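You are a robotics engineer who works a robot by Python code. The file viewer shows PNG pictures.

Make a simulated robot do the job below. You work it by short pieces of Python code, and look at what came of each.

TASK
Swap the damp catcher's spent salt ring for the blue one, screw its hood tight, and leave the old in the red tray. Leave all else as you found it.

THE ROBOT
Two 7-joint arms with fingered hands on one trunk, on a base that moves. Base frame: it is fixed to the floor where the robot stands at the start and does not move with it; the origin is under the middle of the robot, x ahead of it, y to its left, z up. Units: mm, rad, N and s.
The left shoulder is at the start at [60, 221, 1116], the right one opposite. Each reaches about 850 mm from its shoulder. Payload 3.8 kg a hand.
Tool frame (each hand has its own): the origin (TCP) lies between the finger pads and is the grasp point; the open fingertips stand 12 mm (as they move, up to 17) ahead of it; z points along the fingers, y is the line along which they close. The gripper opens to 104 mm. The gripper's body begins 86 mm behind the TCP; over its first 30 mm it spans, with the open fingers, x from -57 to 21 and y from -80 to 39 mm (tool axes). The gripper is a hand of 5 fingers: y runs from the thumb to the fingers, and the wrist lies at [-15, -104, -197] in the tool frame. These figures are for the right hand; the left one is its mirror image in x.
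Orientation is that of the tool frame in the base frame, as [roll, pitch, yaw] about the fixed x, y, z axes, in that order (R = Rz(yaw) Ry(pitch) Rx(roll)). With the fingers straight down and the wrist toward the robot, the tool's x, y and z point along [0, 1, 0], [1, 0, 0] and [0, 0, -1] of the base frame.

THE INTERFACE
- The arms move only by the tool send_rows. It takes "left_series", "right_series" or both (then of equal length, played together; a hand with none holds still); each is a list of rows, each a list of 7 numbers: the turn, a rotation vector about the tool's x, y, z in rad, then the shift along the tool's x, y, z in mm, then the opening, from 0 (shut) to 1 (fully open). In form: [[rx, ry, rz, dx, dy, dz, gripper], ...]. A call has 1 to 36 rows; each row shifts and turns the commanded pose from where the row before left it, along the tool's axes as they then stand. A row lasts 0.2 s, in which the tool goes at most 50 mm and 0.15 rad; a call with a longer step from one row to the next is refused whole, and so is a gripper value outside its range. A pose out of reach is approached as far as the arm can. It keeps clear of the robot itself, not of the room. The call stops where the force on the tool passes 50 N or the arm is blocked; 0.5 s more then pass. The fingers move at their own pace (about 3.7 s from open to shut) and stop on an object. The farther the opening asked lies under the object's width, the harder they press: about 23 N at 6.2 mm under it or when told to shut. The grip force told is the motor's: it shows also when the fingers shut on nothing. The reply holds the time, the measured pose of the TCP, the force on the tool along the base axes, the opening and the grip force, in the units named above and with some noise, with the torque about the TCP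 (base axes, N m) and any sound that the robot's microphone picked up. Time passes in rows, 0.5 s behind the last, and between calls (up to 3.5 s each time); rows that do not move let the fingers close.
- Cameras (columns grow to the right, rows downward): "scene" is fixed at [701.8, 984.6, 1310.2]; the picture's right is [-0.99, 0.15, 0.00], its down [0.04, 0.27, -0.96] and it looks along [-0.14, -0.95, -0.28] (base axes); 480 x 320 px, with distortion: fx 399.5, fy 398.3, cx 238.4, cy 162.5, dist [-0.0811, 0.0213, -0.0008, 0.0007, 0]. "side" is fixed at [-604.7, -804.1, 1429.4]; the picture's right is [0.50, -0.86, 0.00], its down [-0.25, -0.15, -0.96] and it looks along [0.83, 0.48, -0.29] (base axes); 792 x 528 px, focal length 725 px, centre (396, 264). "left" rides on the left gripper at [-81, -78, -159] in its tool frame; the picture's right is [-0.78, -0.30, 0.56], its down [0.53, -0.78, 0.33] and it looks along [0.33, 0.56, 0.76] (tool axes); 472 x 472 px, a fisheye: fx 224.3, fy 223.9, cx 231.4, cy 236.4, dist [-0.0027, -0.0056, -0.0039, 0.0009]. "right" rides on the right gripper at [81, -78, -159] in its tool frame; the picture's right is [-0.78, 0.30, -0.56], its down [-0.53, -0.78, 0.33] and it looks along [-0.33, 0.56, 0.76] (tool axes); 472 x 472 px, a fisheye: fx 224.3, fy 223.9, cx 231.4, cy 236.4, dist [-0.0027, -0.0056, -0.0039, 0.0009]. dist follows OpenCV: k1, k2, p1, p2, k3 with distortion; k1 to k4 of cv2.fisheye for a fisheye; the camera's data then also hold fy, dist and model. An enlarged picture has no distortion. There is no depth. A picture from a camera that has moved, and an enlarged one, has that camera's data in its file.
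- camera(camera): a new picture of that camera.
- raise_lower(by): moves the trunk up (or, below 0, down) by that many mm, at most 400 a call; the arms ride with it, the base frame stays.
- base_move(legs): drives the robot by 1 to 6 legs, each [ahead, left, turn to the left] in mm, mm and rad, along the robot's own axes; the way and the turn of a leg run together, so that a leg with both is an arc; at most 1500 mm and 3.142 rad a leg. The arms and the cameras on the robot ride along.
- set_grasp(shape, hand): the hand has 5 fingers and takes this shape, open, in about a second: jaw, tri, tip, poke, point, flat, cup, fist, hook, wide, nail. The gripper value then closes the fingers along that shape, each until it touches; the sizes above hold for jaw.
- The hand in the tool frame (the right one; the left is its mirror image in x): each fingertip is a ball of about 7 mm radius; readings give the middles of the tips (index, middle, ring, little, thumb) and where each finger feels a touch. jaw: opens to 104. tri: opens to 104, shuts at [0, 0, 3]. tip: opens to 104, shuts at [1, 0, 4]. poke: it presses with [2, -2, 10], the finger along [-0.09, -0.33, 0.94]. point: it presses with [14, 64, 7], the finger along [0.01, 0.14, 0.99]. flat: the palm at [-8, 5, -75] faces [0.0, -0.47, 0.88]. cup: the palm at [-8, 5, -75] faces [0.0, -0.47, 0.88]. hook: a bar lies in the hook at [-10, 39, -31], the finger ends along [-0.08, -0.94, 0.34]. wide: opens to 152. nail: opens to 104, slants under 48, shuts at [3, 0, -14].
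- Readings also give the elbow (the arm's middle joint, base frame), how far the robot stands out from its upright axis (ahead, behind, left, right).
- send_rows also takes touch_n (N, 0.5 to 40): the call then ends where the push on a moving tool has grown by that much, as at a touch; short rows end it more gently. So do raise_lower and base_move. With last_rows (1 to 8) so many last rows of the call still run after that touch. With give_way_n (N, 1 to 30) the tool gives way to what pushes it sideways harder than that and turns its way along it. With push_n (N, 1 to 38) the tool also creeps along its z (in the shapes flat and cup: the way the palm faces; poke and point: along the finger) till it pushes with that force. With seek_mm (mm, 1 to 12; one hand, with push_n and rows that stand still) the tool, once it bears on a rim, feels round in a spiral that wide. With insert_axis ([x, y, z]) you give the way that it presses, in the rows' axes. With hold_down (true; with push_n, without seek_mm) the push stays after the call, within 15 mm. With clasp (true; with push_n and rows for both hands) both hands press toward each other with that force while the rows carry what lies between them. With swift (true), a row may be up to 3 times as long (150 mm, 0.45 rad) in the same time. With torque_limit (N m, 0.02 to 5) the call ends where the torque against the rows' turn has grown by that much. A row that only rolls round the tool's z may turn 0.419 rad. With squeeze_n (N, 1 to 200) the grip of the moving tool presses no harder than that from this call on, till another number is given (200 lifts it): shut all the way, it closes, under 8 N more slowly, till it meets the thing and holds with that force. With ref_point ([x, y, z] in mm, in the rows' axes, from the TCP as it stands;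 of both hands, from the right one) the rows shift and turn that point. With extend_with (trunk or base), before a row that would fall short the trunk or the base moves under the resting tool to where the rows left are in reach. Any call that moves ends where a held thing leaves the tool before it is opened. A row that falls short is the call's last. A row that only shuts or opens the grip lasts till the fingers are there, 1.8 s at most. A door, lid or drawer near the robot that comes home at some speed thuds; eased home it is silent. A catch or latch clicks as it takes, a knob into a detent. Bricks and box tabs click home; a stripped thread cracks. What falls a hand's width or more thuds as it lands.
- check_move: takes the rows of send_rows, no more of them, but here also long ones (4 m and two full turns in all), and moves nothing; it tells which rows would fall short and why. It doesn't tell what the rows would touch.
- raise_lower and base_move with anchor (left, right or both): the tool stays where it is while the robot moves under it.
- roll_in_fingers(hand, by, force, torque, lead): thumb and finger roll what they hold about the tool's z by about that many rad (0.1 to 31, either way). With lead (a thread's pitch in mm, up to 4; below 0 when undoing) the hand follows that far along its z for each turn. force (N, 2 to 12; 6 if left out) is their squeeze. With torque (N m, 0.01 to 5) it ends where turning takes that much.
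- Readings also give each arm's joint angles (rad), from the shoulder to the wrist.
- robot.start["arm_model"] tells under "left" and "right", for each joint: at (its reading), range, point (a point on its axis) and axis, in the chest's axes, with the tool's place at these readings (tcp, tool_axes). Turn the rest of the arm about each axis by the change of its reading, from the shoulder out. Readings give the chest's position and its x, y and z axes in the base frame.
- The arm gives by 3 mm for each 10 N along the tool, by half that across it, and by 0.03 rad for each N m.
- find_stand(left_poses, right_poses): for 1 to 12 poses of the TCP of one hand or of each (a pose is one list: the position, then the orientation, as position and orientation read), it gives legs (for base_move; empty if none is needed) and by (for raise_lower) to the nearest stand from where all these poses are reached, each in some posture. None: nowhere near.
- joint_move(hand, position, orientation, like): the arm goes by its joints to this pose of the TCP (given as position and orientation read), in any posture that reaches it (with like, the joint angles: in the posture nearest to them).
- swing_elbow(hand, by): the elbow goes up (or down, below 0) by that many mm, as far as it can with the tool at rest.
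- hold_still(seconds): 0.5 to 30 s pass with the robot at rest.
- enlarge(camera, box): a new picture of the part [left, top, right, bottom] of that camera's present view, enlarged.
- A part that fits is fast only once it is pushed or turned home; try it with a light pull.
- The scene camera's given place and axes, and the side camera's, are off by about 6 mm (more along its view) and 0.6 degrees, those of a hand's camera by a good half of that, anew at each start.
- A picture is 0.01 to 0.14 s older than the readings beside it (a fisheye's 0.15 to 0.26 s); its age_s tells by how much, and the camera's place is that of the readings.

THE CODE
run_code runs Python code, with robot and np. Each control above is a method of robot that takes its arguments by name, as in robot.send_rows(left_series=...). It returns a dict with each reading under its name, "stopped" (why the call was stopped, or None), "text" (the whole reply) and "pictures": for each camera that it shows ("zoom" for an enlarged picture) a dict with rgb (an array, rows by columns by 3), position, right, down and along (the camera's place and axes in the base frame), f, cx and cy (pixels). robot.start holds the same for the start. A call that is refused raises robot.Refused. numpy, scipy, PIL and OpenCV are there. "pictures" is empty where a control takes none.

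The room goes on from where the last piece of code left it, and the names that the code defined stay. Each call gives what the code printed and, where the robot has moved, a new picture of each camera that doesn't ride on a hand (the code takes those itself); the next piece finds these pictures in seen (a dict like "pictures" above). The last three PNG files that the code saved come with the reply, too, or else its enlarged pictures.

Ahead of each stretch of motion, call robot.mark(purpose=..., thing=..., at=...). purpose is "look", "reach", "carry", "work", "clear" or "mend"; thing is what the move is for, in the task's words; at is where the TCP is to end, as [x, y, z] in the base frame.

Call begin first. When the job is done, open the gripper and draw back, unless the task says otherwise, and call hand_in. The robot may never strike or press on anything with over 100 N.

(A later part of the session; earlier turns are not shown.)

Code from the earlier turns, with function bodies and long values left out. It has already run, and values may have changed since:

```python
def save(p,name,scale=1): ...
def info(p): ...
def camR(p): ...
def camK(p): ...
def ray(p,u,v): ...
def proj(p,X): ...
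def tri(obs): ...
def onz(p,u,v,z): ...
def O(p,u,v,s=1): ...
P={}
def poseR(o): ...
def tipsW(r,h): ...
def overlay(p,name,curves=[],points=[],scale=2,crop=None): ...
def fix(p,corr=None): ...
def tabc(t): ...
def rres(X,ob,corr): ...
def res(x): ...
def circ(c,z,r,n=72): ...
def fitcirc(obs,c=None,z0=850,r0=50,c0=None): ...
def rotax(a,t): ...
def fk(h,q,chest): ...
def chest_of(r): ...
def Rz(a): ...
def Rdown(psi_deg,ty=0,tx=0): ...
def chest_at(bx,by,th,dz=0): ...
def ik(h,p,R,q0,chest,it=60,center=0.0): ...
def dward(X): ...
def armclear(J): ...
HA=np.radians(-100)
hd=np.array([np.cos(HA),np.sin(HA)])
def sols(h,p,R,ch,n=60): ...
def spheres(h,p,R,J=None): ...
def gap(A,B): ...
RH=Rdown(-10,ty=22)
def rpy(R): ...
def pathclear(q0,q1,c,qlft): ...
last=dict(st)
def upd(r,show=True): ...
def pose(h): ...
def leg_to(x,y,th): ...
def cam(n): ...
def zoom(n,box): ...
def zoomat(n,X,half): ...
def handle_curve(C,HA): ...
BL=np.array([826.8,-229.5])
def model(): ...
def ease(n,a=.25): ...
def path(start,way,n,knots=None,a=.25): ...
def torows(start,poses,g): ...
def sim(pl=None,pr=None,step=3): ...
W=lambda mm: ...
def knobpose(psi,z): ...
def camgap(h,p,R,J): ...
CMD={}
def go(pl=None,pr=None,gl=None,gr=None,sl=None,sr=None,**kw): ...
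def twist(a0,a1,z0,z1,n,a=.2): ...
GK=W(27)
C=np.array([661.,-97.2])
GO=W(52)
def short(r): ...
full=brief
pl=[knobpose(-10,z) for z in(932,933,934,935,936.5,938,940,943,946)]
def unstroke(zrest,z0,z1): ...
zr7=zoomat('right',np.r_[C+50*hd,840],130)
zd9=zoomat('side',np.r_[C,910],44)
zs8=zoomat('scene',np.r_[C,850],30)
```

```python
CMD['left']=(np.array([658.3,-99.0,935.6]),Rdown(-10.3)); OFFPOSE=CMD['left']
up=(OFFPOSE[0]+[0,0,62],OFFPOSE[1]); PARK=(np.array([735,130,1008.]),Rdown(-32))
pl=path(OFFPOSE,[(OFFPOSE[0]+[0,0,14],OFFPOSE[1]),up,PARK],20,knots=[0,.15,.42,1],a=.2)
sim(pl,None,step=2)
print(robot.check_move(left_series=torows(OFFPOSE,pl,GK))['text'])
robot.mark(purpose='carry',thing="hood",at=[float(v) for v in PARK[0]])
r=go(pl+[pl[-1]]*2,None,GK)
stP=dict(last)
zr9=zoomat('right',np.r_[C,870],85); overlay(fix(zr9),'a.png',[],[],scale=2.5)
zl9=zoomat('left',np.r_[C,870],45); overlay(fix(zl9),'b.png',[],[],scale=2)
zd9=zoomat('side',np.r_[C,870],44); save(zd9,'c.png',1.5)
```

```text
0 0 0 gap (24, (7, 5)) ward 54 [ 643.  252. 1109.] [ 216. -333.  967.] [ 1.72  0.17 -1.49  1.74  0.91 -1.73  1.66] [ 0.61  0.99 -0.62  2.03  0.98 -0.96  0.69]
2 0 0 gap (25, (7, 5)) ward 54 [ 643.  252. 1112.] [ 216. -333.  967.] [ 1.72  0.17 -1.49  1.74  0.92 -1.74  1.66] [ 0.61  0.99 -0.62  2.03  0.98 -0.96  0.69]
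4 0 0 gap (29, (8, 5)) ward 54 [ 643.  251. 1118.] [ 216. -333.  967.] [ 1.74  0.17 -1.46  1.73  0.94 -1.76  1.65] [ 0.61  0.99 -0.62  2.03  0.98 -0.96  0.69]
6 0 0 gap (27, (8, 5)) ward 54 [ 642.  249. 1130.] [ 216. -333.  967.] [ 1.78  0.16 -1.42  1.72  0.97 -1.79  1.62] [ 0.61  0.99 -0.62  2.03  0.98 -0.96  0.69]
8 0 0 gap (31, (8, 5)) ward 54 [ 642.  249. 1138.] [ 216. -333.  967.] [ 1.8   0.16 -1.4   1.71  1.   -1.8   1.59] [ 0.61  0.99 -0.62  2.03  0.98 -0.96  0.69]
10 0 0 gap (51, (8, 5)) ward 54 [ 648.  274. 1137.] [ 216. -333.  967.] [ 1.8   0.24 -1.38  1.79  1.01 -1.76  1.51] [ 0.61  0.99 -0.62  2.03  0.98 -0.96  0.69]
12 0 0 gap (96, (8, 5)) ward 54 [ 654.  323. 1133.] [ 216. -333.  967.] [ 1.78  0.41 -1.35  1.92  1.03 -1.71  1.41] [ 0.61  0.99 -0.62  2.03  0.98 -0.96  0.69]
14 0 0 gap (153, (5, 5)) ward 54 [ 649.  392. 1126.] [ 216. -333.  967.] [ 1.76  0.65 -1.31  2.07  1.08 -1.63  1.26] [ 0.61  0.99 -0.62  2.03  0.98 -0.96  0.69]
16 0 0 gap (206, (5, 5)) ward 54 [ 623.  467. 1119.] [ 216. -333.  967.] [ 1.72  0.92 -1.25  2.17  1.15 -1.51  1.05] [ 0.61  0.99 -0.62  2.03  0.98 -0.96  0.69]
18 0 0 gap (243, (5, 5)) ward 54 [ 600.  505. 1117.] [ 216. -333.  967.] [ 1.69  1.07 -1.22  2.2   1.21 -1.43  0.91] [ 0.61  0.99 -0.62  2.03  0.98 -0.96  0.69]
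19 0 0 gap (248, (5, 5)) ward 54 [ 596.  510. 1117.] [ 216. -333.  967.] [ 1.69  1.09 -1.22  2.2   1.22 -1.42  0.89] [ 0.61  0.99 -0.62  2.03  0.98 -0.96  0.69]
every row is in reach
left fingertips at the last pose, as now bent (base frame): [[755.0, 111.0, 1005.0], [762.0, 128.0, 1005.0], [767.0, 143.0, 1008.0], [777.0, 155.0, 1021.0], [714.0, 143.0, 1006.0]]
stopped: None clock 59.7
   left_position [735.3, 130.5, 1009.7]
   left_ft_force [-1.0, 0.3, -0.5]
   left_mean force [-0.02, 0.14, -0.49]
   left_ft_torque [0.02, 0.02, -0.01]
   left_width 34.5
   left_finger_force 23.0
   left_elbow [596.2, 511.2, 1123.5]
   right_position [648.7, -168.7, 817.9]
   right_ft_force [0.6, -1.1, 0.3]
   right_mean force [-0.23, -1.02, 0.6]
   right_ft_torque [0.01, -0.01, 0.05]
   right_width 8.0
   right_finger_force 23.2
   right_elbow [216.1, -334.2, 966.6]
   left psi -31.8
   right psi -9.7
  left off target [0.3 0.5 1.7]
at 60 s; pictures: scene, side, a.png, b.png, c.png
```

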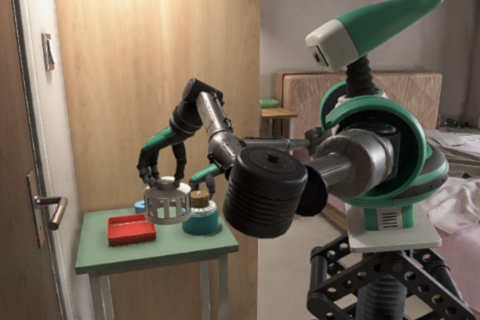

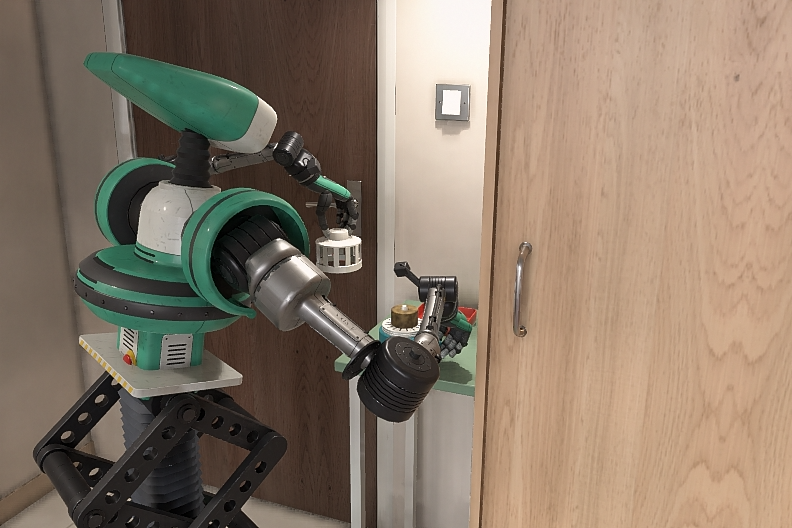

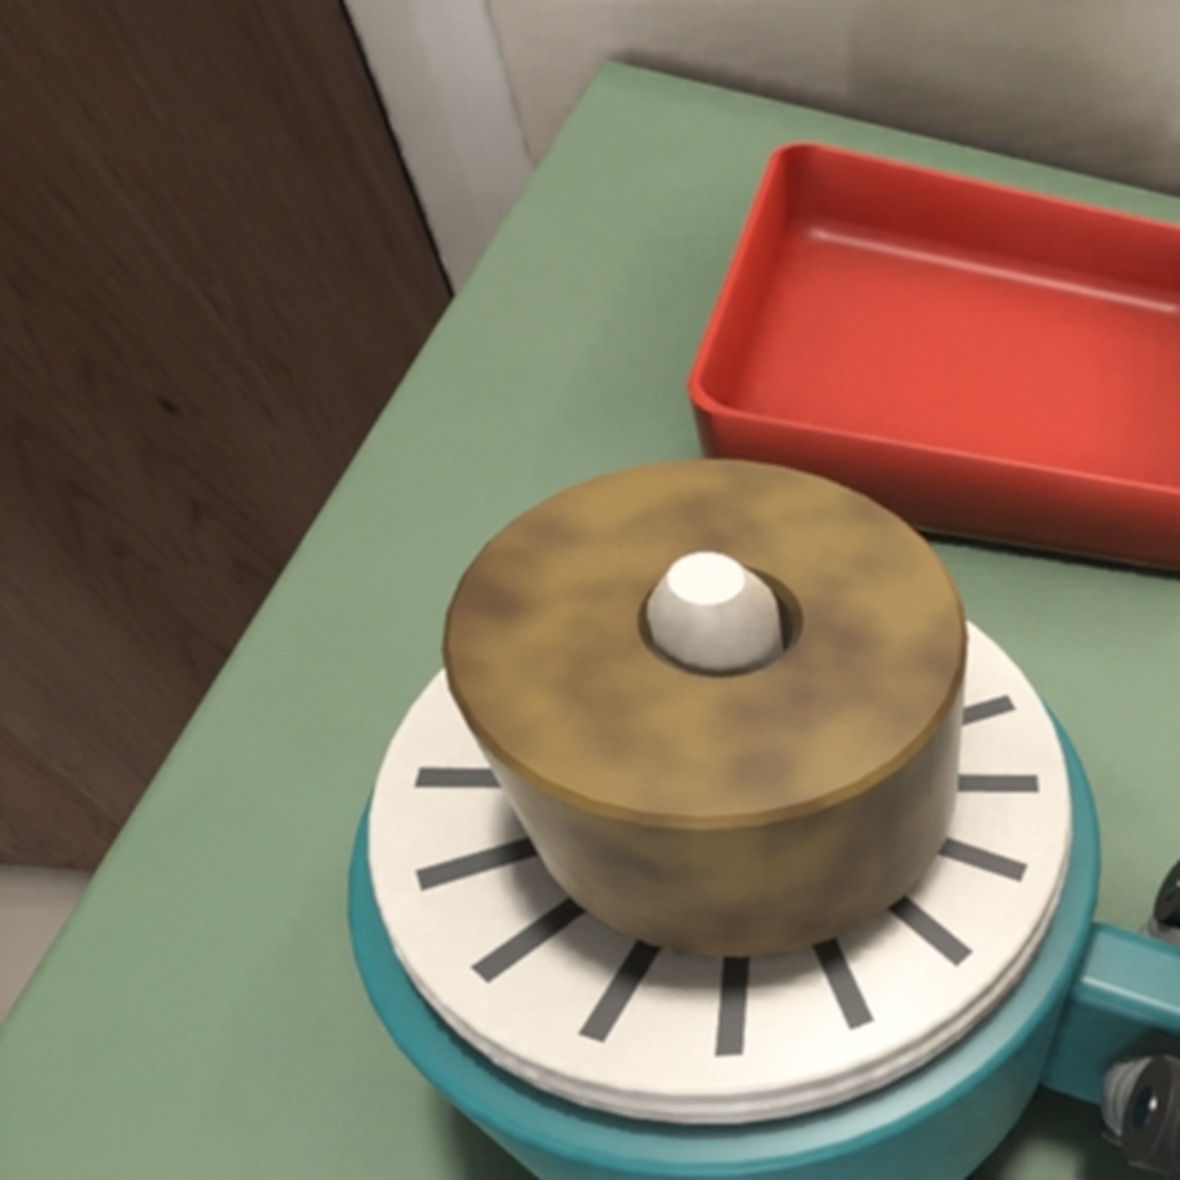

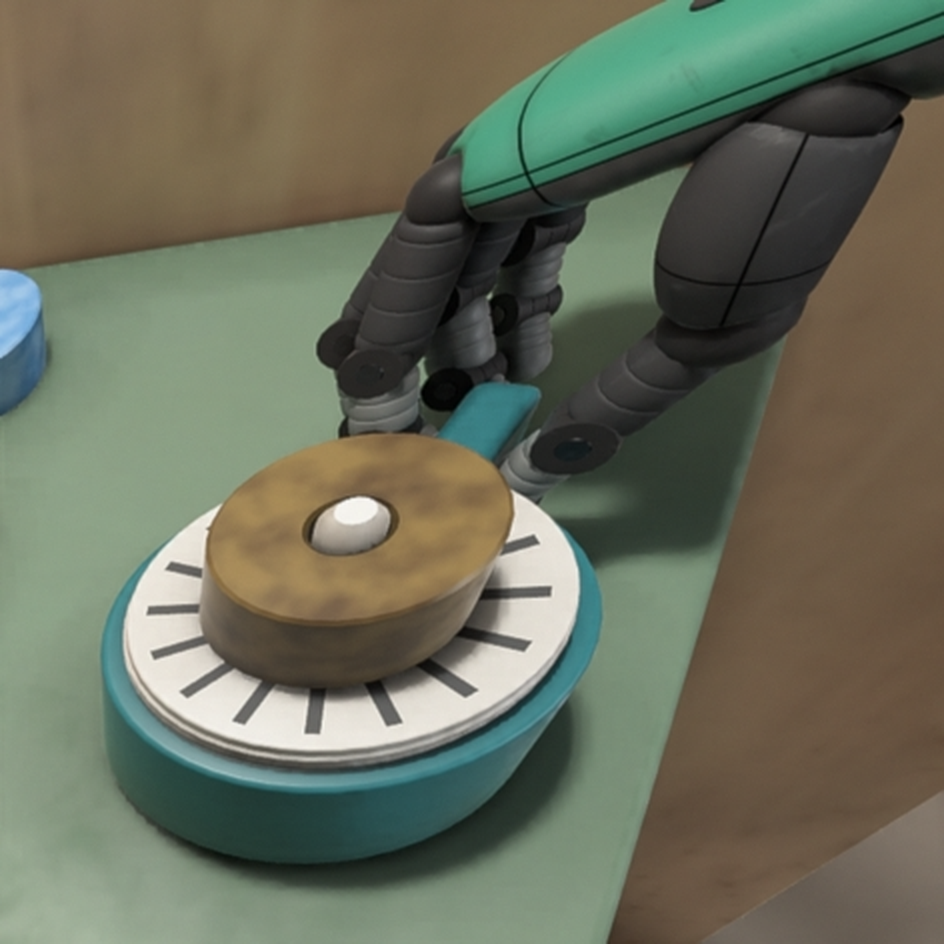

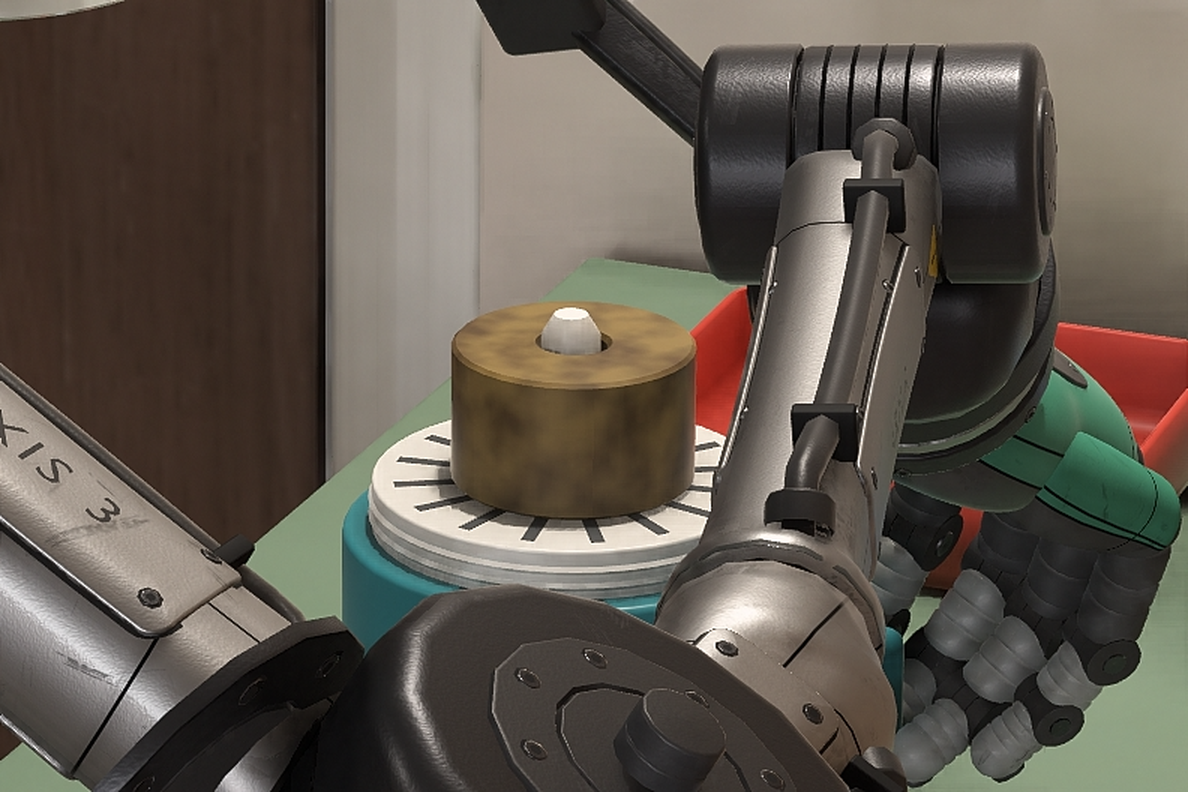

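```python
zs9=zoomat('scene',np.r_[C,870],30); save(zs9,'a.png',2)
print('post',tri([O(fix(zr9),704,578,2.5),O(fix(zl9),356,511,2),O(fix(zd9),571,314,1.5)]))
print('post r+l',tri([O(fix(zr9),704,578,2.5),O(fix(zl9),356,511,2)]))
print('old top',fitcirc([O(zr9,443,650,2.5),O(zr9,720,459,2.5),O(zr9,967,635,2.5),O(zr9,700,826,2.5),O(zr9,520,520,2.5),O(zr9,890,515,2.5),O(zl9,206,548,2),O(zl9,390,433,2),O(zl9,513,505,2),O(zl9,330,623,2),O(zd9,451,346,1.5),O(zd9,696,346,1.5),O(zd9,575,388,1.5)],z0=885,r0=29))
print('grate',fitcirc([O(zr9,369,830,2.5),O(zr9,720,1097,2.5),O(zr9,1072,810,2.5),O(zr9,480,1025,2.5),O(zr9,960,1005,2.5),O(zl9,126,630,2),O(zl9,320,755,2),O(zl9,580,590,2),O(zd9,371,480,1.5),O(zd9,570,554,1.5)],z0=855,r0=48))
zrb=zoomat('right',np.r_[BL,811],40); save(zrb,'b.png',2)
zlb=zoomat('left',np.r_[BL,811],40); save(zlb,'c.png',2)
```

```text
post (array([656.354, -95.762, 892.931]), [0.2, 1.7, 1.5])
post r+l (array([656.652, -96.266, 893.541]), [0.9, 0.9])
old top (array([885.031,  29.096, 656.59 , -96.769]), array([ 0.3,  0.5,  0. , -0. , -0.2, -0.3,  1. ,  1.3, -1. , -2.3,  1.5, -1.8,  0.9]))
grate (array([850.757,  47.763, 656.737, -95.95 ]), array([ 0.1,  0.7,  0.2, -0.3, -0.3,  0. , -0.9, -0.6,  1. ,  0. ]))
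at 60 s; pictures: a.png, b.png, c.png
```

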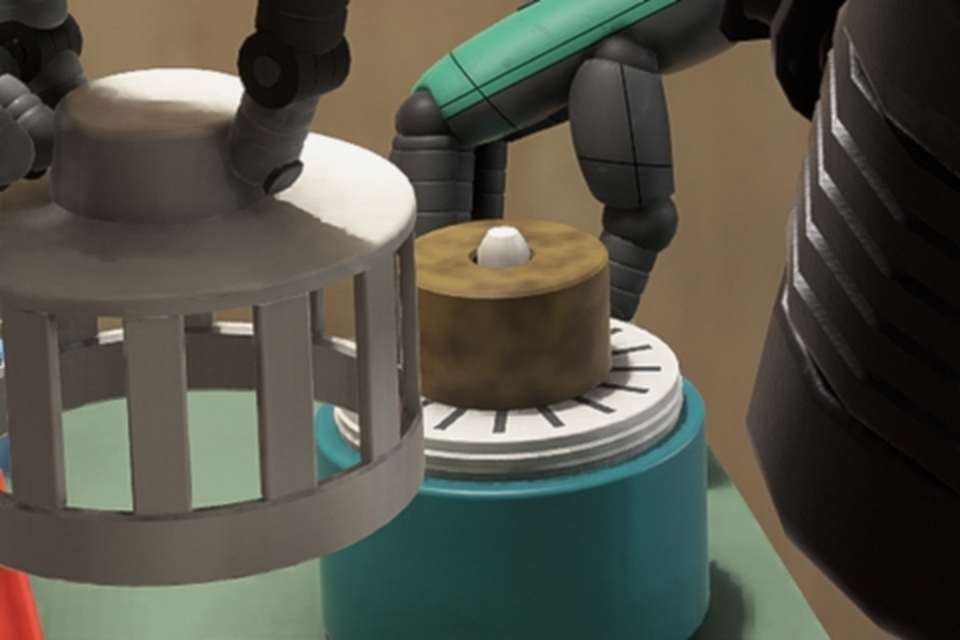

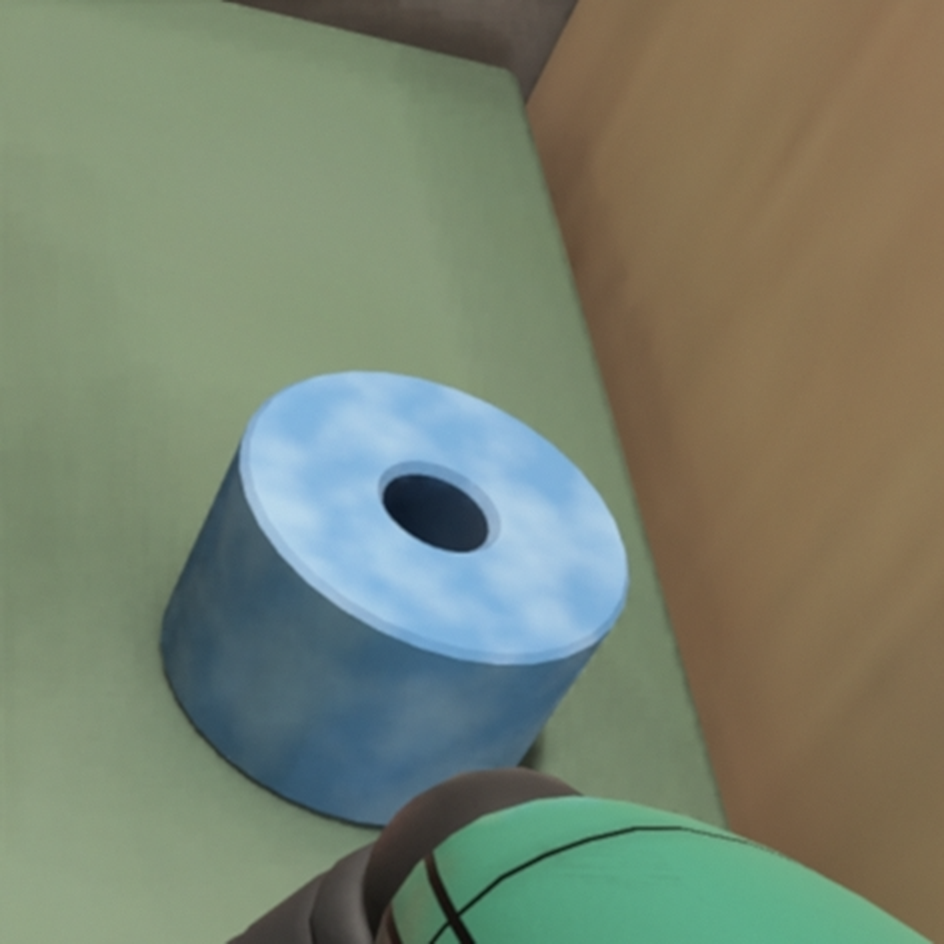

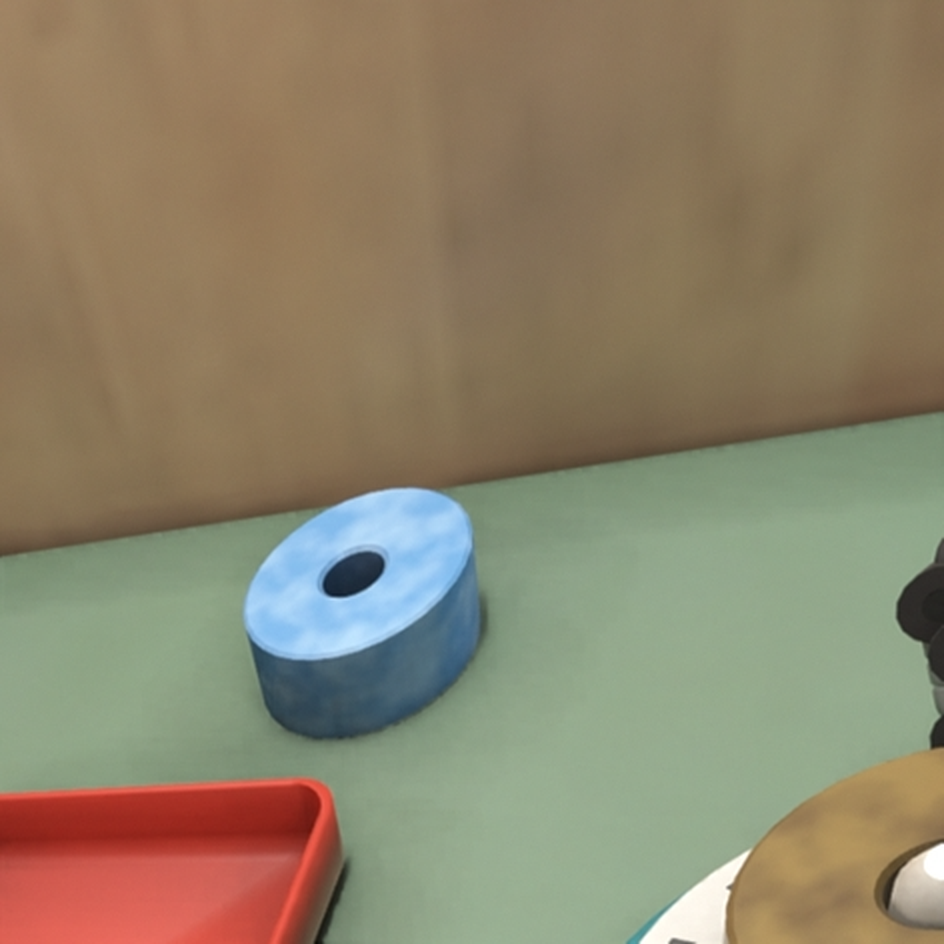

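```python
print('blue',tri([O(fix(zrb),438,506,2),O(fix(zlb),354,571,2)]))
C=np.array([656.6,-96.0]); OLD=np.array([656.8,-96.8]); BL=tri([O(fix(zrb),438,506,2),O(fix(zlb),354,571,2)])[0][:2]
TRAY=np.mean([P[k] for k in P if k.startswith('tray')],0); print(TRAY)
ROFF=np.array([-2.,0,0])
def ringpose(c,z,psi): 
    R=Rdown(psi); return np.r_[c[:2],z]-R@ROFF,R
CMD['right']=(np.array([648.6,-169.0,817.7]),RH); HPOSE=CMD['right']
s=HPOSE
p1=path(s,[(s[0]-RH[:,2]*35,RH),(np.array([650,-160,905.]),Rdown(-8,ty=10)),ringpose(OLD,908,-5)],16)
p2=path(ringpose(OLD,873,-5),[ringpose(OLD,928,-5),ringpose([790,-90],910,-2),ringpose(TRAY-[6,0,0],850,0),ringpose(TRAY-[6,0,0],810,0)],16)
p3=path(p2[-1],[ringpose(TRAY-[6,0,0],842,0),ringpose(BL,842,-20),ringpose(BL,802,-20)],14)
allp=p1+path(p1[-1],[ringpose(OLD,873,-5)],3)+p2+p3
sim(None,allp,step=3)
hood=np.array([[*(PARK[0]+[0,0,-50]),66]])
print([gap(hood,spheres('right',*a))[0] for a in allp])
```

```text
blue (array([ 831.417, -231.278,  811.226]), [0.3, 0.3])
[851.929 -87.734 807.824]
0 0 0 gap (248, (5, 5)) ward 53 [ 595.  511. 1121.] [ 216. -334.  967.] [ 1.72  1.1  -1.25  2.2   1.23 -1.41  0.9 ] [ 0.61  0.99 -0.62  2.03  0.98 -0.97  0.7 ]
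3 0 0 gap (246, (5, 5)) ward 46 [ 595.  511. 1121.] [ 214. -340.  979.] [ 1.72  1.1  -1.25  2.2   1.23 -1.41  0.9 ] [ 0.64  1.03 -0.59  2.05  1.05 -1.    0.68]
6 0 0 gap (204, (5, 5)) ward 54 [ 595.  511. 1121.] [ 239. -342.  986.] [ 1.72  1.1  -1.25  2.2   1.23 -1.41  0.9 ] [ 0.78  0.99 -0.61  2.11  1.   -1.2   0.72]
9 0 0 gap (158, (5, 5)) ward 65 [ 595.  511. 1121.] [ 274. -335.  985.] [ 1.72  1.1  -1.25  2.2   1.23 -1.41  0.9 ] [ 0.91  0.89 -0.69  2.15  0.89 -1.39  0.75]
12 0 0 gap (116, (5, 5)) ward 44 [ 595.  511. 1121.] [ 313. -318.  978.] [ 1.72  1.1  -1.25  2.2   1.23 -1.41  0.9 ] [ 1.    0.76 -0.81  2.17  0.77 -1.52  0.8 ]
15 0 0 gap (99, (5, 5)) ward 32 [ 595.  511. 1121.] [ 331. -308.  976.] [ 1.72  1.1  -1.25  2.2   1.23 -1.41  0.9 ] [ 1.04  0.7  -0.87  2.17  0.71 -1.58  0.82]
18 0 0 gap (124, (5, 5)) ward 44 [ 595.  511. 1121.] [ 318. -307.  965.] [ 1.72  1.1  -1.25  2.2   1.23 -1.41  0.9 ] [ 0.98  0.72 -0.91  2.16  0.64 -1.5   0.82]
21 0 0 gap (96, (5, 5)) ward 31 [ 595.  511. 1121.] [ 332. -308.  977.] [ 1.72  1.1  -1.25  2.2   1.23 -1.41  0.9 ] [ 1.05  0.7  -0.86  2.17  0.72 -1.59  0.82]
24 0 0 gap (83, (5, 5)) ward 18 [ 595.  511. 1121.] [ 357. -297.  984.] [ 1.72  1.1  -1.25  2.2   1.23 -1.41  0.9 ] [ 1.12  0.62 -0.87  2.05  0.74 -1.59  0.76]
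27 0 0 gap (84, (4, 5)) ward 31 [ 595.  511. 1121.] [ 411. -255.  995.] [ 1.72  1.1  -1.25  2.2   1.23 -1.41  0.9 ] [ 1.24  0.4  -0.93  1.62  0.71 -1.44  0.6 ]
30 0 0 gap (64, (10, 5)) ward 64 [ 595.  511. 1121.] [ 438. -217.  995.] [ 1.72  1.1  -1.25  2.2   1.23 -1.41  0.9 ] [ 1.26  0.25 -0.98  1.27  0.69 -1.23  0.47]
33 0 0 gap (75, (12, 5)) ward 71 [ 595.  511. 1121.] [ 433. -211.  979.] [ 1.72  1.1  -1.25  2.2   1.23 -1.41  0.9 ] [ 1.2   0.24 -1.01  1.21  0.65 -1.13  0.46]
36 0 0 gap (73, (12, 5)) ward 69 [ 595.  511. 1121.] [ 434. -213.  983.] [ 1.72  1.1  -1.25  2.2   1.23 -1.41  0.9 ] [ 1.22  0.24 -1.    1.23  0.66 -1.16  0.46]
39 0 0 gap (81, (10, 5)) ward 61 [ 595.  511. 1121.] [ 432. -222.  988.] [ 1.72  1.1  -1.25  2.2   1.23 -1.41  0.9 ] [ 1.23  0.27 -0.98  1.26  0.64 -1.21  0.52]
42 0 0 gap (154, (10, 5)) ward 34 [ 595.  511. 1121.] [ 412. -251.  991.] [ 1.72  1.1  -1.25  2.2   1.23 -1.41  0.9 ] [ 1.22  0.39 -0.93  1.25  0.64 -1.21  0.55]
45 0 0 gap (185, (10, 5)) ward 2 [ 595.  511. 1121.] [ 406. -258.  991.] [ 1.72  1.1  -1.25  2.2   1.23 -1.41  0.9 ] [ 1.21  0.42 -0.92  1.22  0.61 -1.21  0.61]
48 0 0 gap (193, (10, 5)) ward 2 [ 595.  511. 1121.] [ 403. -253.  980.] [ 1.72  1.1  -1.25  2.2   1.23 -1.41  0.9 ] [ 1.17  0.41 -0.94  1.18  0.58 -1.14  0.62]
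[229, 232, 237, 243, 244, 238, 231, 223, 213, 201, 188, 174, 161, 151, 145, 143, 139, 132, 128, 130, 135, 145, 148, 147, 135, 117, 100, 89, 80, 68, 58, 50, 45, 43, 42, 43, 45, 50, 52, 65, 86, 112, 137, 157, 167, 166, 164, 163, 162]
at 60 s; pictures: none, as the robot has not moved
```

```python
robot.mark(purpose='clear',thing="damp catcher's side grip",at=[float(v) for v in HPOSE[0]])
r=go(None,[HPOSE],None,W(30))
robot.mark(purpose='reach',thing="spent salt ring",at=[float(v) for v in HPOSE[0]])
r=upd(robot.swing_elbow(hand='right',by=-95),False); full(r)
def ringpose(c,z,psi,ty=0): 
    R=Rdown(psi,ty=ty); return np.r_[c[:2],z-4]-R@np.array([-2.,0,4]),R
s=(pose('right')[0],RH)
p1=path(s,[(s[0]-RH[:,2]*35,RH),(np.array([650,-160,905.]),Rdown(-8,ty=10)),ringpose(OLD,908,-5)],16)
p3=path(p2[-1],[ringpose(TRAY-[6,0,0],842,0),ringpose(BL,842,3,-14),ringpose(BL,802,3,-14)],14)
p4=path(p3[-1],[ringpose(BL,860,3,-14),ringpose([740,-160],930,-5,-14),ringpose(C,930,-10,-14)],14)
allp=p1+path(p1[-1],[ringpose(OLD,873,-5)],3)+p2+p3+p4
sim(None,allp,step=4)
print([gap(hood,spheres('right',*a))[0] for a in allp])
```

```text
stopped: None clock 61.3
   left_position [735.4, 130.4, 1009.8]
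   left_ft_force [0.0, -0.5, -0.5]
   left_mean force [-0.07, -0.03, -0.56]
   left_ft_torque [0.01, 0.0, -0.01]
   left_width 36.2
   left_finger_force 15.6
   left_elbow [596.9, 512.2, 1119.7]
   right_position [648.5, -168.8, 817.5]
   right_ft_force [0.2, 0.0, 0.3]
   right_mean force [-0.04, -0.17, 0.54]
   right_ft_torque [-0.01, 0.01, -0.01]
   right_width 30.0
   right_finger_force 0.1
   right_elbow [216.1, -334.2, 966.6]
   left psi -31.7
   right psi -9.7
  right off target [-0.1  0.2 -0.2]
stopped: None clock 62.6
  left_position [735.3, 130.3, 1010.1]
  left_ft_force [-0.2, -0.3, -0.9]
  left_ft_torque [0.01, 0.02, 0.03]
  left_width 35.9
  left_finger_force 16.2
  left_fingertips [[-6.4, 28.4, 4.1], [11.9, 25.9, 3.3], [26.2, 21.0, 0.8], [43.5, 23.0, -12.4], [0.5, -24.7, 3.2]]
  left_touch [[-6.0, 23.1, 4.6], [9.2, 20.2, 3.5], None, None, [-1.0, -19.4, 4.5]]
  left_joint angles [1.719, 1.1, -1.246, 2.208, 1.229, -1.412, 0.904]
  left_elbow [594.2, 509.8, 1122.4]
  right_position [648.8, -169.1, 817.9]
  right_ft_force [0.0, 0.0, -0.6]
  right_ft_torque [0.02, -0.01, 0.02]
  right_width 30.0
  right_finger_force 0.0
  right_fingertips [[5.2, 21.7, 4.1], [-11.6, 21.7, 3.4], [-27.9, 22.8, 0.2], [-42.5, 23.5, -11.6], [-1.4, -23.9, 2.9]]
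  right_joint angles [0.349, 0.569, -0.199, 2.035, 0.798, -1.285, 0.403]
  right_elbow [222.8, -247.4, 875.8]
  chest position [249.2, 140.5, 1123.2]
  left psi -31.7 z [ 0.006 -0.006 -1.   ]
  right psi -9.7 z [ 0.066  0.369 -0.927]
0 0 0 gap (249, (5, 5)) ward 58 [ 596.  512. 1121.] [ 224. -249.  876.] [ 1.72  1.1  -1.25  2.21  1.23 -1.41  0.91] [ 0.35  0.57 -0.2   2.03  0.8  -1.29  0.41]
4 0 0 gap (238, (5, 5)) ward 49 [ 596.  512. 1121.] [ 235. -261.  886.] [ 1.72  1.1  -1.25  2.21  1.23 -1.41  0.91] [ 0.42  0.6  -0.17  2.06  0.84 -1.38  0.43]
8 0 0 gap (171, (5, 5)) ward 92 [ 596.  512. 1121.] [ 282. -273.  907.] [ 1.72  1.1  -1.25  2.21  1.23 -1.41  0.91] [ 0.64  0.59 -0.33  2.14  0.73 -1.59  0.52]
12 0 0 gap (116, (5, 5)) ward 71 [ 596.  512. 1121.] [ 318. -261.  912.] [ 1.72  1.1  -1.25  2.21  1.23 -1.41  0.91] [ 0.76  0.52 -0.53  2.17  0.57 -1.7   0.57]
16 0 0 gap (106, (5, 5)) ward 71 [ 596.  512. 1121.] [ 326. -253.  910.] [ 1.72  1.1  -1.25  2.21  1.23 -1.41  0.91] [ 0.77  0.49 -0.61  2.17  0.5  -1.71  0.59]
20 0 0 gap (111, (5, 5)) ward 73 [ 596.  512. 1121.] [ 322. -253.  908.] [ 1.72  1.1  -1.25  2.21  1.23 -1.41  0.91] [ 0.76  0.49 -0.62  2.17  0.49 -1.69  0.59]
24 0 0 gap (83, (5, 5)) ward 57 [ 596.  512. 1121.] [ 361. -244.  926.] [ 1.72  1.1  -1.25  2.21  1.23 -1.41  0.91] [ 0.9   0.41 -0.62  2.05  0.53 -1.74  0.55]
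28 0 0 gap (78, (10, 5)) ward 79 [ 596.  512. 1121.] [ 423. -205.  958.] [ 1.72  1.1  -1.25  2.21  1.23 -1.41  0.91] [ 1.09  0.21 -0.7   1.51  0.5  -1.49  0.4 ]
32 0 0 gap (73, (12, 5)) ward 101 [ 596.  512. 1121.] [ 430. -182.  952.] [ 1.72  1.1  -1.25  2.21  1.23 -1.41  0.91] [ 1.08  0.13 -0.75  1.23  0.47 -1.24  0.32]
36 0 0 gap (72, (12, 5)) ward 100 [ 596.  512. 1121.] [ 430. -182.  952.] [ 1.72  1.1  -1.25  2.21  1.23 -1.41  0.91] [ 1.08  0.13 -0.75  1.23  0.47 -1.24  0.32]
40 0 0 gap (104, (10, 5)) ward 80 [ 596.  512. 1121.] [ 425. -204.  960.] [ 1.72  1.1  -1.25  2.21  1.23 -1.41  0.91] [ 1.1   0.21 -0.74  1.27  0.48 -1.28  0.24]
44 0 0 gap (182, (10, 5)) ward 29 [ 596.  512. 1121.] [ 406. -240.  967.] [ 1.72  1.1  -1.25  2.21  1.23 -1.41  0.91] [ 1.11  0.35 -0.73  1.26  0.51 -1.23  0.07]
48 0 0 gap (191, (12, 5)) ward 28 [ 596.  512. 1121.] [ 400. -234.  955.] [ 1.72  1.1  -1.25  2.21  1.23 -1.41  0.91] [ 1.06  0.34 -0.75  1.22  0.48 -1.14  0.07]
52 0 0 gap (176, (10, 5)) ward 29 [ 596.  512. 1121.] [ 409. -242.  975.] [ 1.72  1.1  -1.25  2.21  1.23 -1.41  0.91] [ 1.14  0.35 -0.72  1.28  0.51 -1.27  0.07]
56 0 0 gap (130, (4, 5)) ward 37 [ 596.  512. 1121.] [ 392. -254.  965.] [ 1.72  1.1  -1.25  2.21  1.23 -1.41  0.91] [ 1.09  0.41 -0.72  1.75  0.45 -1.65  0.36]
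60 0 0 gap (76, (5, 5)) ward 49 [ 596.  512. 1121.] [ 377. -246.  942.] [ 1.72  1.1  -1.25  2.21  1.23 -1.41  0.91] [ 0.99  0.41 -0.78  2.09  0.35 -1.92  0.6 ]
62 0 0 gap (71, (5, 5)) ward 52 [ 596.  512. 1121.] [ 377. -243.  938.] [ 1.72  1.1  -1.25  2.21  1.23 -1.41  0.91] [ 0.98  0.4  -0.8   2.13  0.33 -1.97  0.63]
[229, 232, 237, 243, 244, 238, 231, 223, 213, 201, 188, 174, 161, 151, 145, 143, 139, 132, 128, 130, 135, 145, 148, 147, 135, 117, 100, 89, 80, 68, 58, 50, 45, 43, 42, 43, 45, 50, 50, 60, 78, 102, 125, 142, 149, 148, 147, 148, 148, 148, 147, 149, 151, 146, 137, 127, 118, 110, 105, 104, 105, 107, 108]
at 63 s; pictures: scene, side
```

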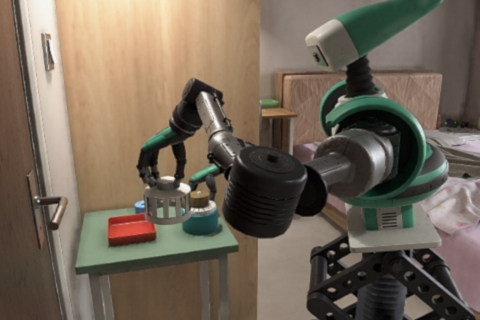

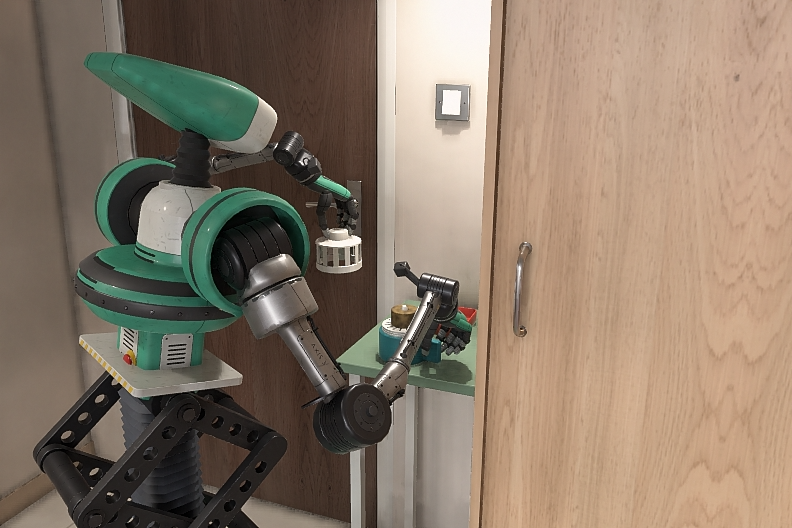

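```python
CMD['right']=(np.array([648.7,-169.0,817.8]),RH); s=CMD['right']
p1=path(s,[(s[0]-RH[:,2]*35,RH),(np.array([650,-160,903.]),Rdown(-8,ty=10)),ringpose(OLD,906,-5)],13)
robot.mark(purpose='reach',thing="spent salt ring",at=[float(v) for v in ringpose(OLD,873,-5)[0]])
r=go(None,p1,None,W(74))
def mring(c,z0,z1): return [circ(c,z1,29),circ(c,z1,9),circ(c,z0,29)]
za=zoomat('right',np.r_[C,885],70); overlay(fix(za),'a.png',mring(OLD,851,885),list(tipsW(last,'right')),scale=2)
zb=zoomat('left',np.r_[C,885],45); overlay(fix(zb),'b.png',mring(OLD,851,885),list(tipsW(last,'right')),scale=2)
```

```text
stopped: None clock 65.7
   left_position [735.4, 130.4, 1009.8]
   left_ft_force [-0.1, 0.1, -0.5]
   left_ft_torque [-0.02, 0.0, -0.02]
   left_width 35.9
   left_finger_force 16.2
   left_elbow [596.0, 512.7, 1122.3]
   right_position [656.5, -93.4, 905.3]
   right_ft_force [0.1, 0.2, -0.1]
   right_ft_torque [-0.01, 0.01, 0.02]
   right_width 75.0
   right_finger_force 0.0
   right_elbow [327.1, -251.0, 912.1]
   left psi -31.7
   right psi -5.0
  right off target [-0.474  1.408 -0.7  ]
at 66 s; pictures: scene, side, a.png, b.png
```

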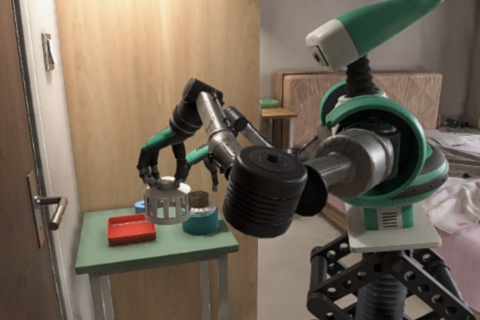

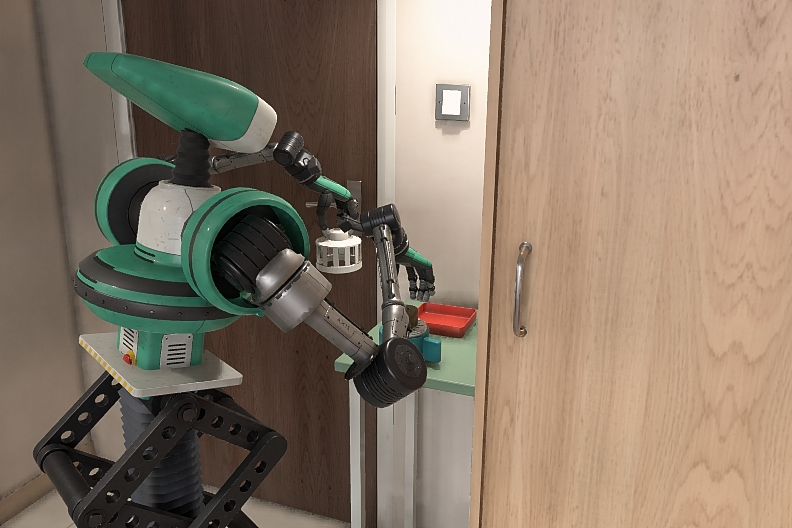

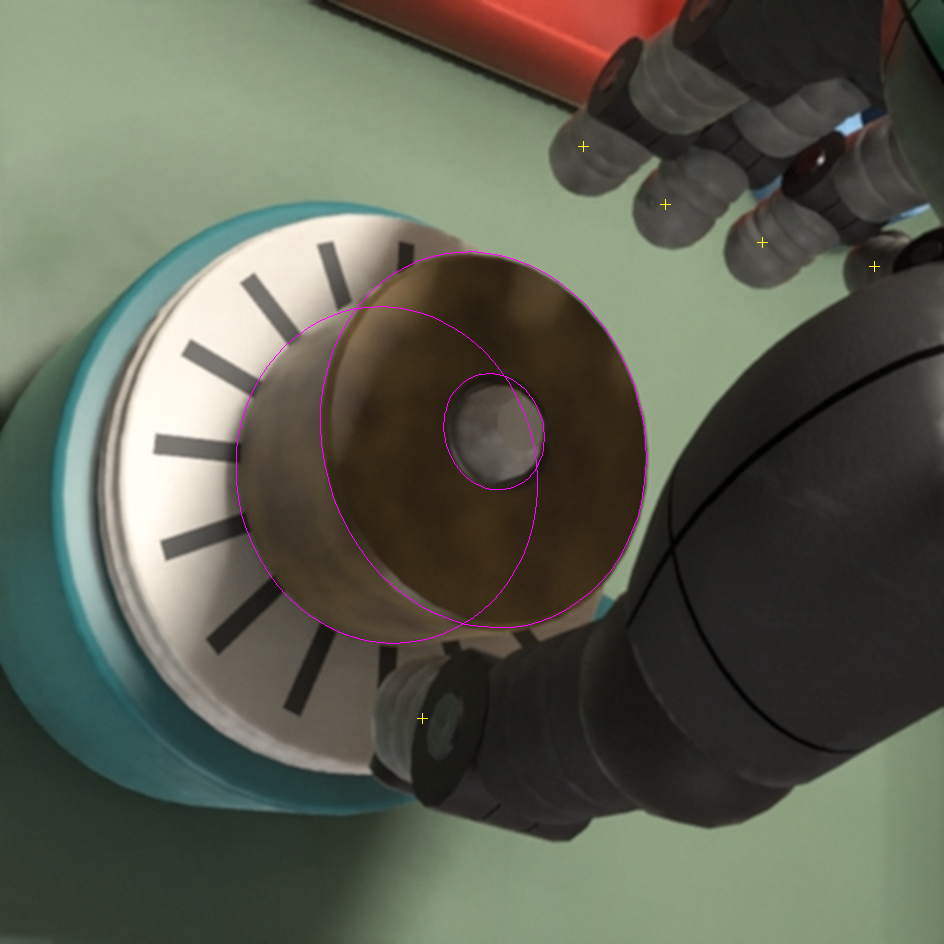

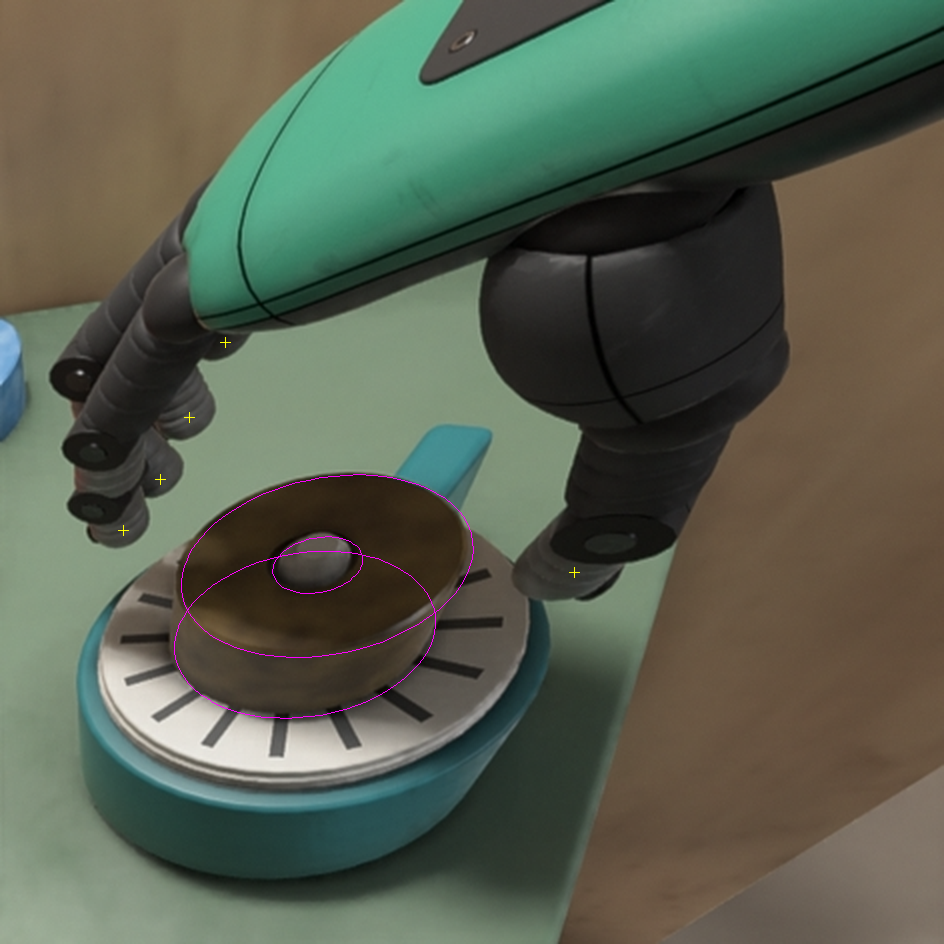

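```python
CMD['right']=(CMD['right'][0]+[-.2,.7,-.3],CMD['right'][1])
g1=ringpose(OLD,874,-5)
p=path(CMD['right'],[g1],5)+[g1]
robot.mark(purpose='reach',thing="spent salt ring",at=[float(v) for v in g1[0]])
GR=W(42)
r=go(None,p,None,[W(70)]*5+[GR],squeeze_n=12); print(r.get('right_touch'),r['right_fingertips'])
za=zoomat('right',np.r_[C,885],70); overlay(fix(za),'a.png',mring(OLD,851,885),list(tipsW(last,'right')),scale=2)
```

```text
stopped: None clock 68.3
   left_position [735.4, 130.5, 1009.8]
   left_ft_force [0.4, -0.4, -0.8]
   left_ft_torque [-0.02, 0.01, 0.01]
   left_width 35.9
   left_finger_force 15.9
   left_elbow [596.1, 511.7, 1123.4]
   right_position [656.7, -95.0, 875.4]
   right_ft_force [0.0, 0.2, -0.2]
   right_ft_torque [0.01, -0.03, -0.01]
   right_width 48.2
   right_finger_force 11.8
   right_elbow [311.7, -254.8, 903.7]
   left psi -31.7
   right psi -5.0
  right off target [-0.274 -0.192  1.4  ]
[[5.3, 28.3, 4.1], [-9.3, 26.7, 3.3], None, None, [-1.3, -28.7, 2.9]] [[6.1, 32.2, 4.7], [-12.2, 31.7, 4.0], [-28.0, 25.3, 0.0], [-42.6, 26.9, -12.6], [-0.2, -33.9, 3.2]]
at 68 s; pictures: scene, side, a.png
```

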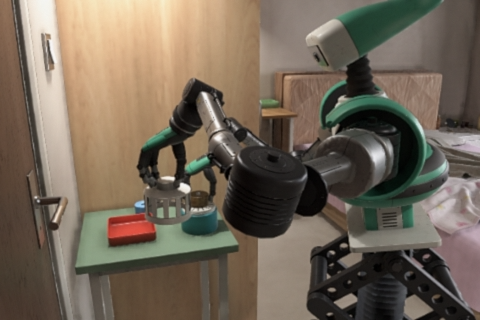

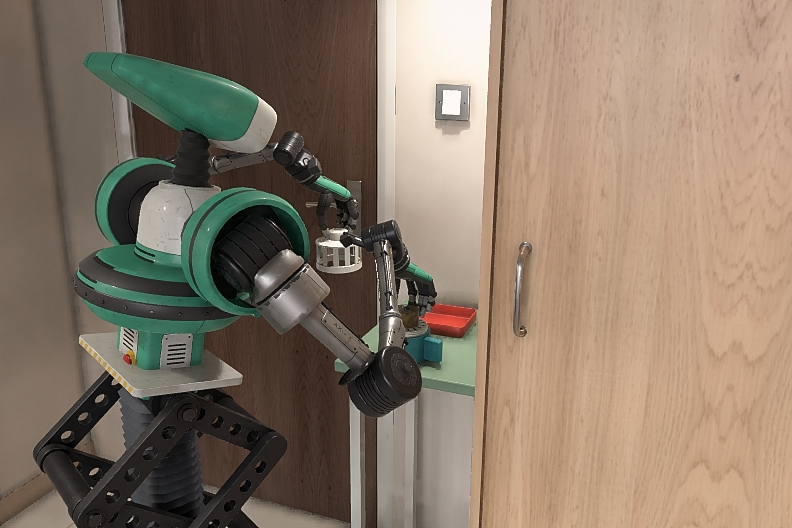

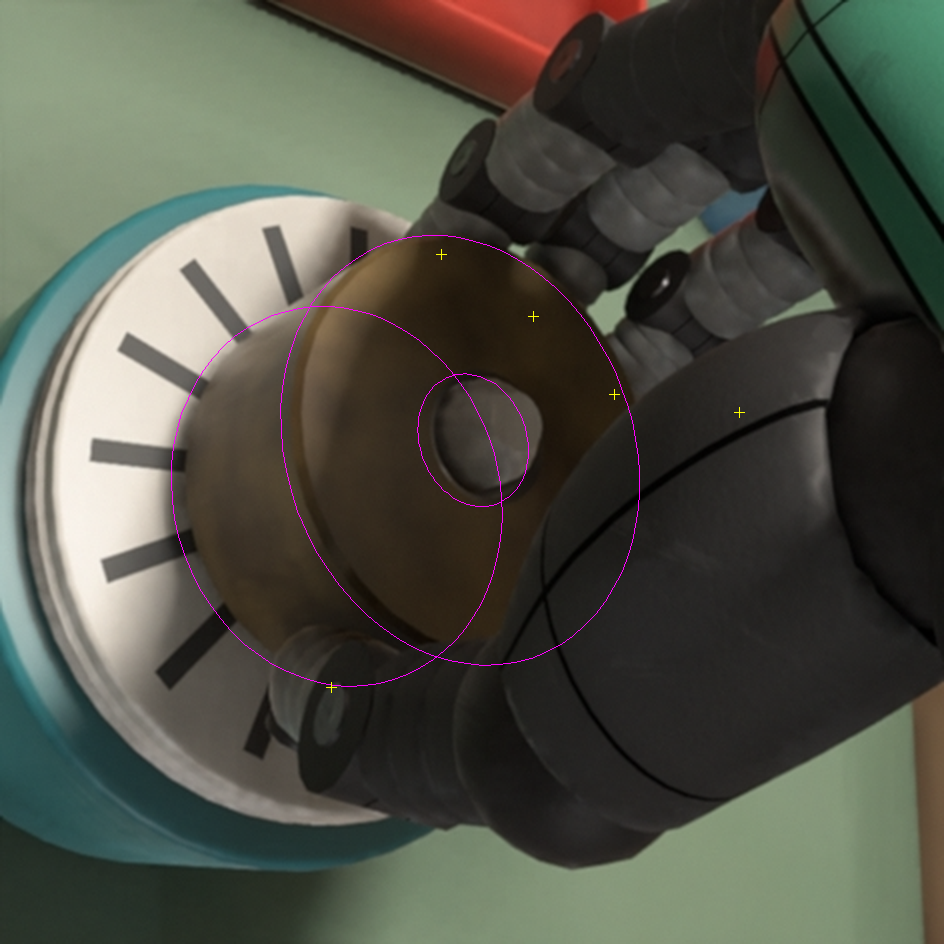

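```python
TR=np.array([853,-88.])
robot.mark(purpose='carry',thing="spent salt ring",at=[853,-86,805])
p=path(CMD['right'],[ringpose(OLD,922,-5)],10,a=.1)
r=go(None,p,None,GR,touch_n=5)
assert r['stopped'] is None
p=path(CMD['right'],[ringpose(OLD+[10,0],928,-5),ringpose([750,-92],922,-3),ringpose(TR-[10,0],860,0),ringpose(TR,818,0)],14)
r=go(None,p,None,GR)
za=zoomat('right',np.r_[TR,800],100); overlay(fix(za),'a.png',[],[],scale=2)
zb=zoomat('scene',np.r_[TR,820],45); save(zb,'b.png',2)
```

```text
stopped: None clock 70.8
   left_position [735.5, 130.5, 1009.7]
   left_ft_force [-0.1, 0.1, -0.6]
   left_ft_torque [0.01, -0.01, 0.01]
   left_width 35.9
   left_finger_force 16.1
   left_elbow [596.1, 511.7, 1123.4]
   right_position [654.7, -95.5, 921.3]
   right_ft_force [0.2, 0.2, -0.3]
   right_ft_torque [0.05, -0.02, -0.04]
   right_width 47.5
   right_finger_force 11.7
   right_elbow [338.6, -251.7, 915.8]
   left psi -31.7
   right psi -5.0
  right off target [-2.274 -0.692 -0.7  ]
stopped: None clock 74.1
   left_position [735.6, 130.5, 1009.7]
   left_ft_force [1.9, -0.1, -0.7]
   left_ft_torque [0.02, 0.01, -0.02]
   left_width 35.9
   left_finger_force 16.1
   left_elbow [596.1, 511.7, 1123.4]
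   right_position [854.4, -85.9, 818.8]
   right_ft_force [-0.3, 0.4, -0.4]
   right_ft_torque [-0.02, -0.06, -0.01]
   right_width 48.2
   right_finger_force 12.1
   right_elbow [435.9, -184.6, 958.6]
   left psi -31.7
   right psi 0.0
  right off target [1.4 0.1 0.8]
at 74 s; pictures: scene, side, a.png, b.png
```

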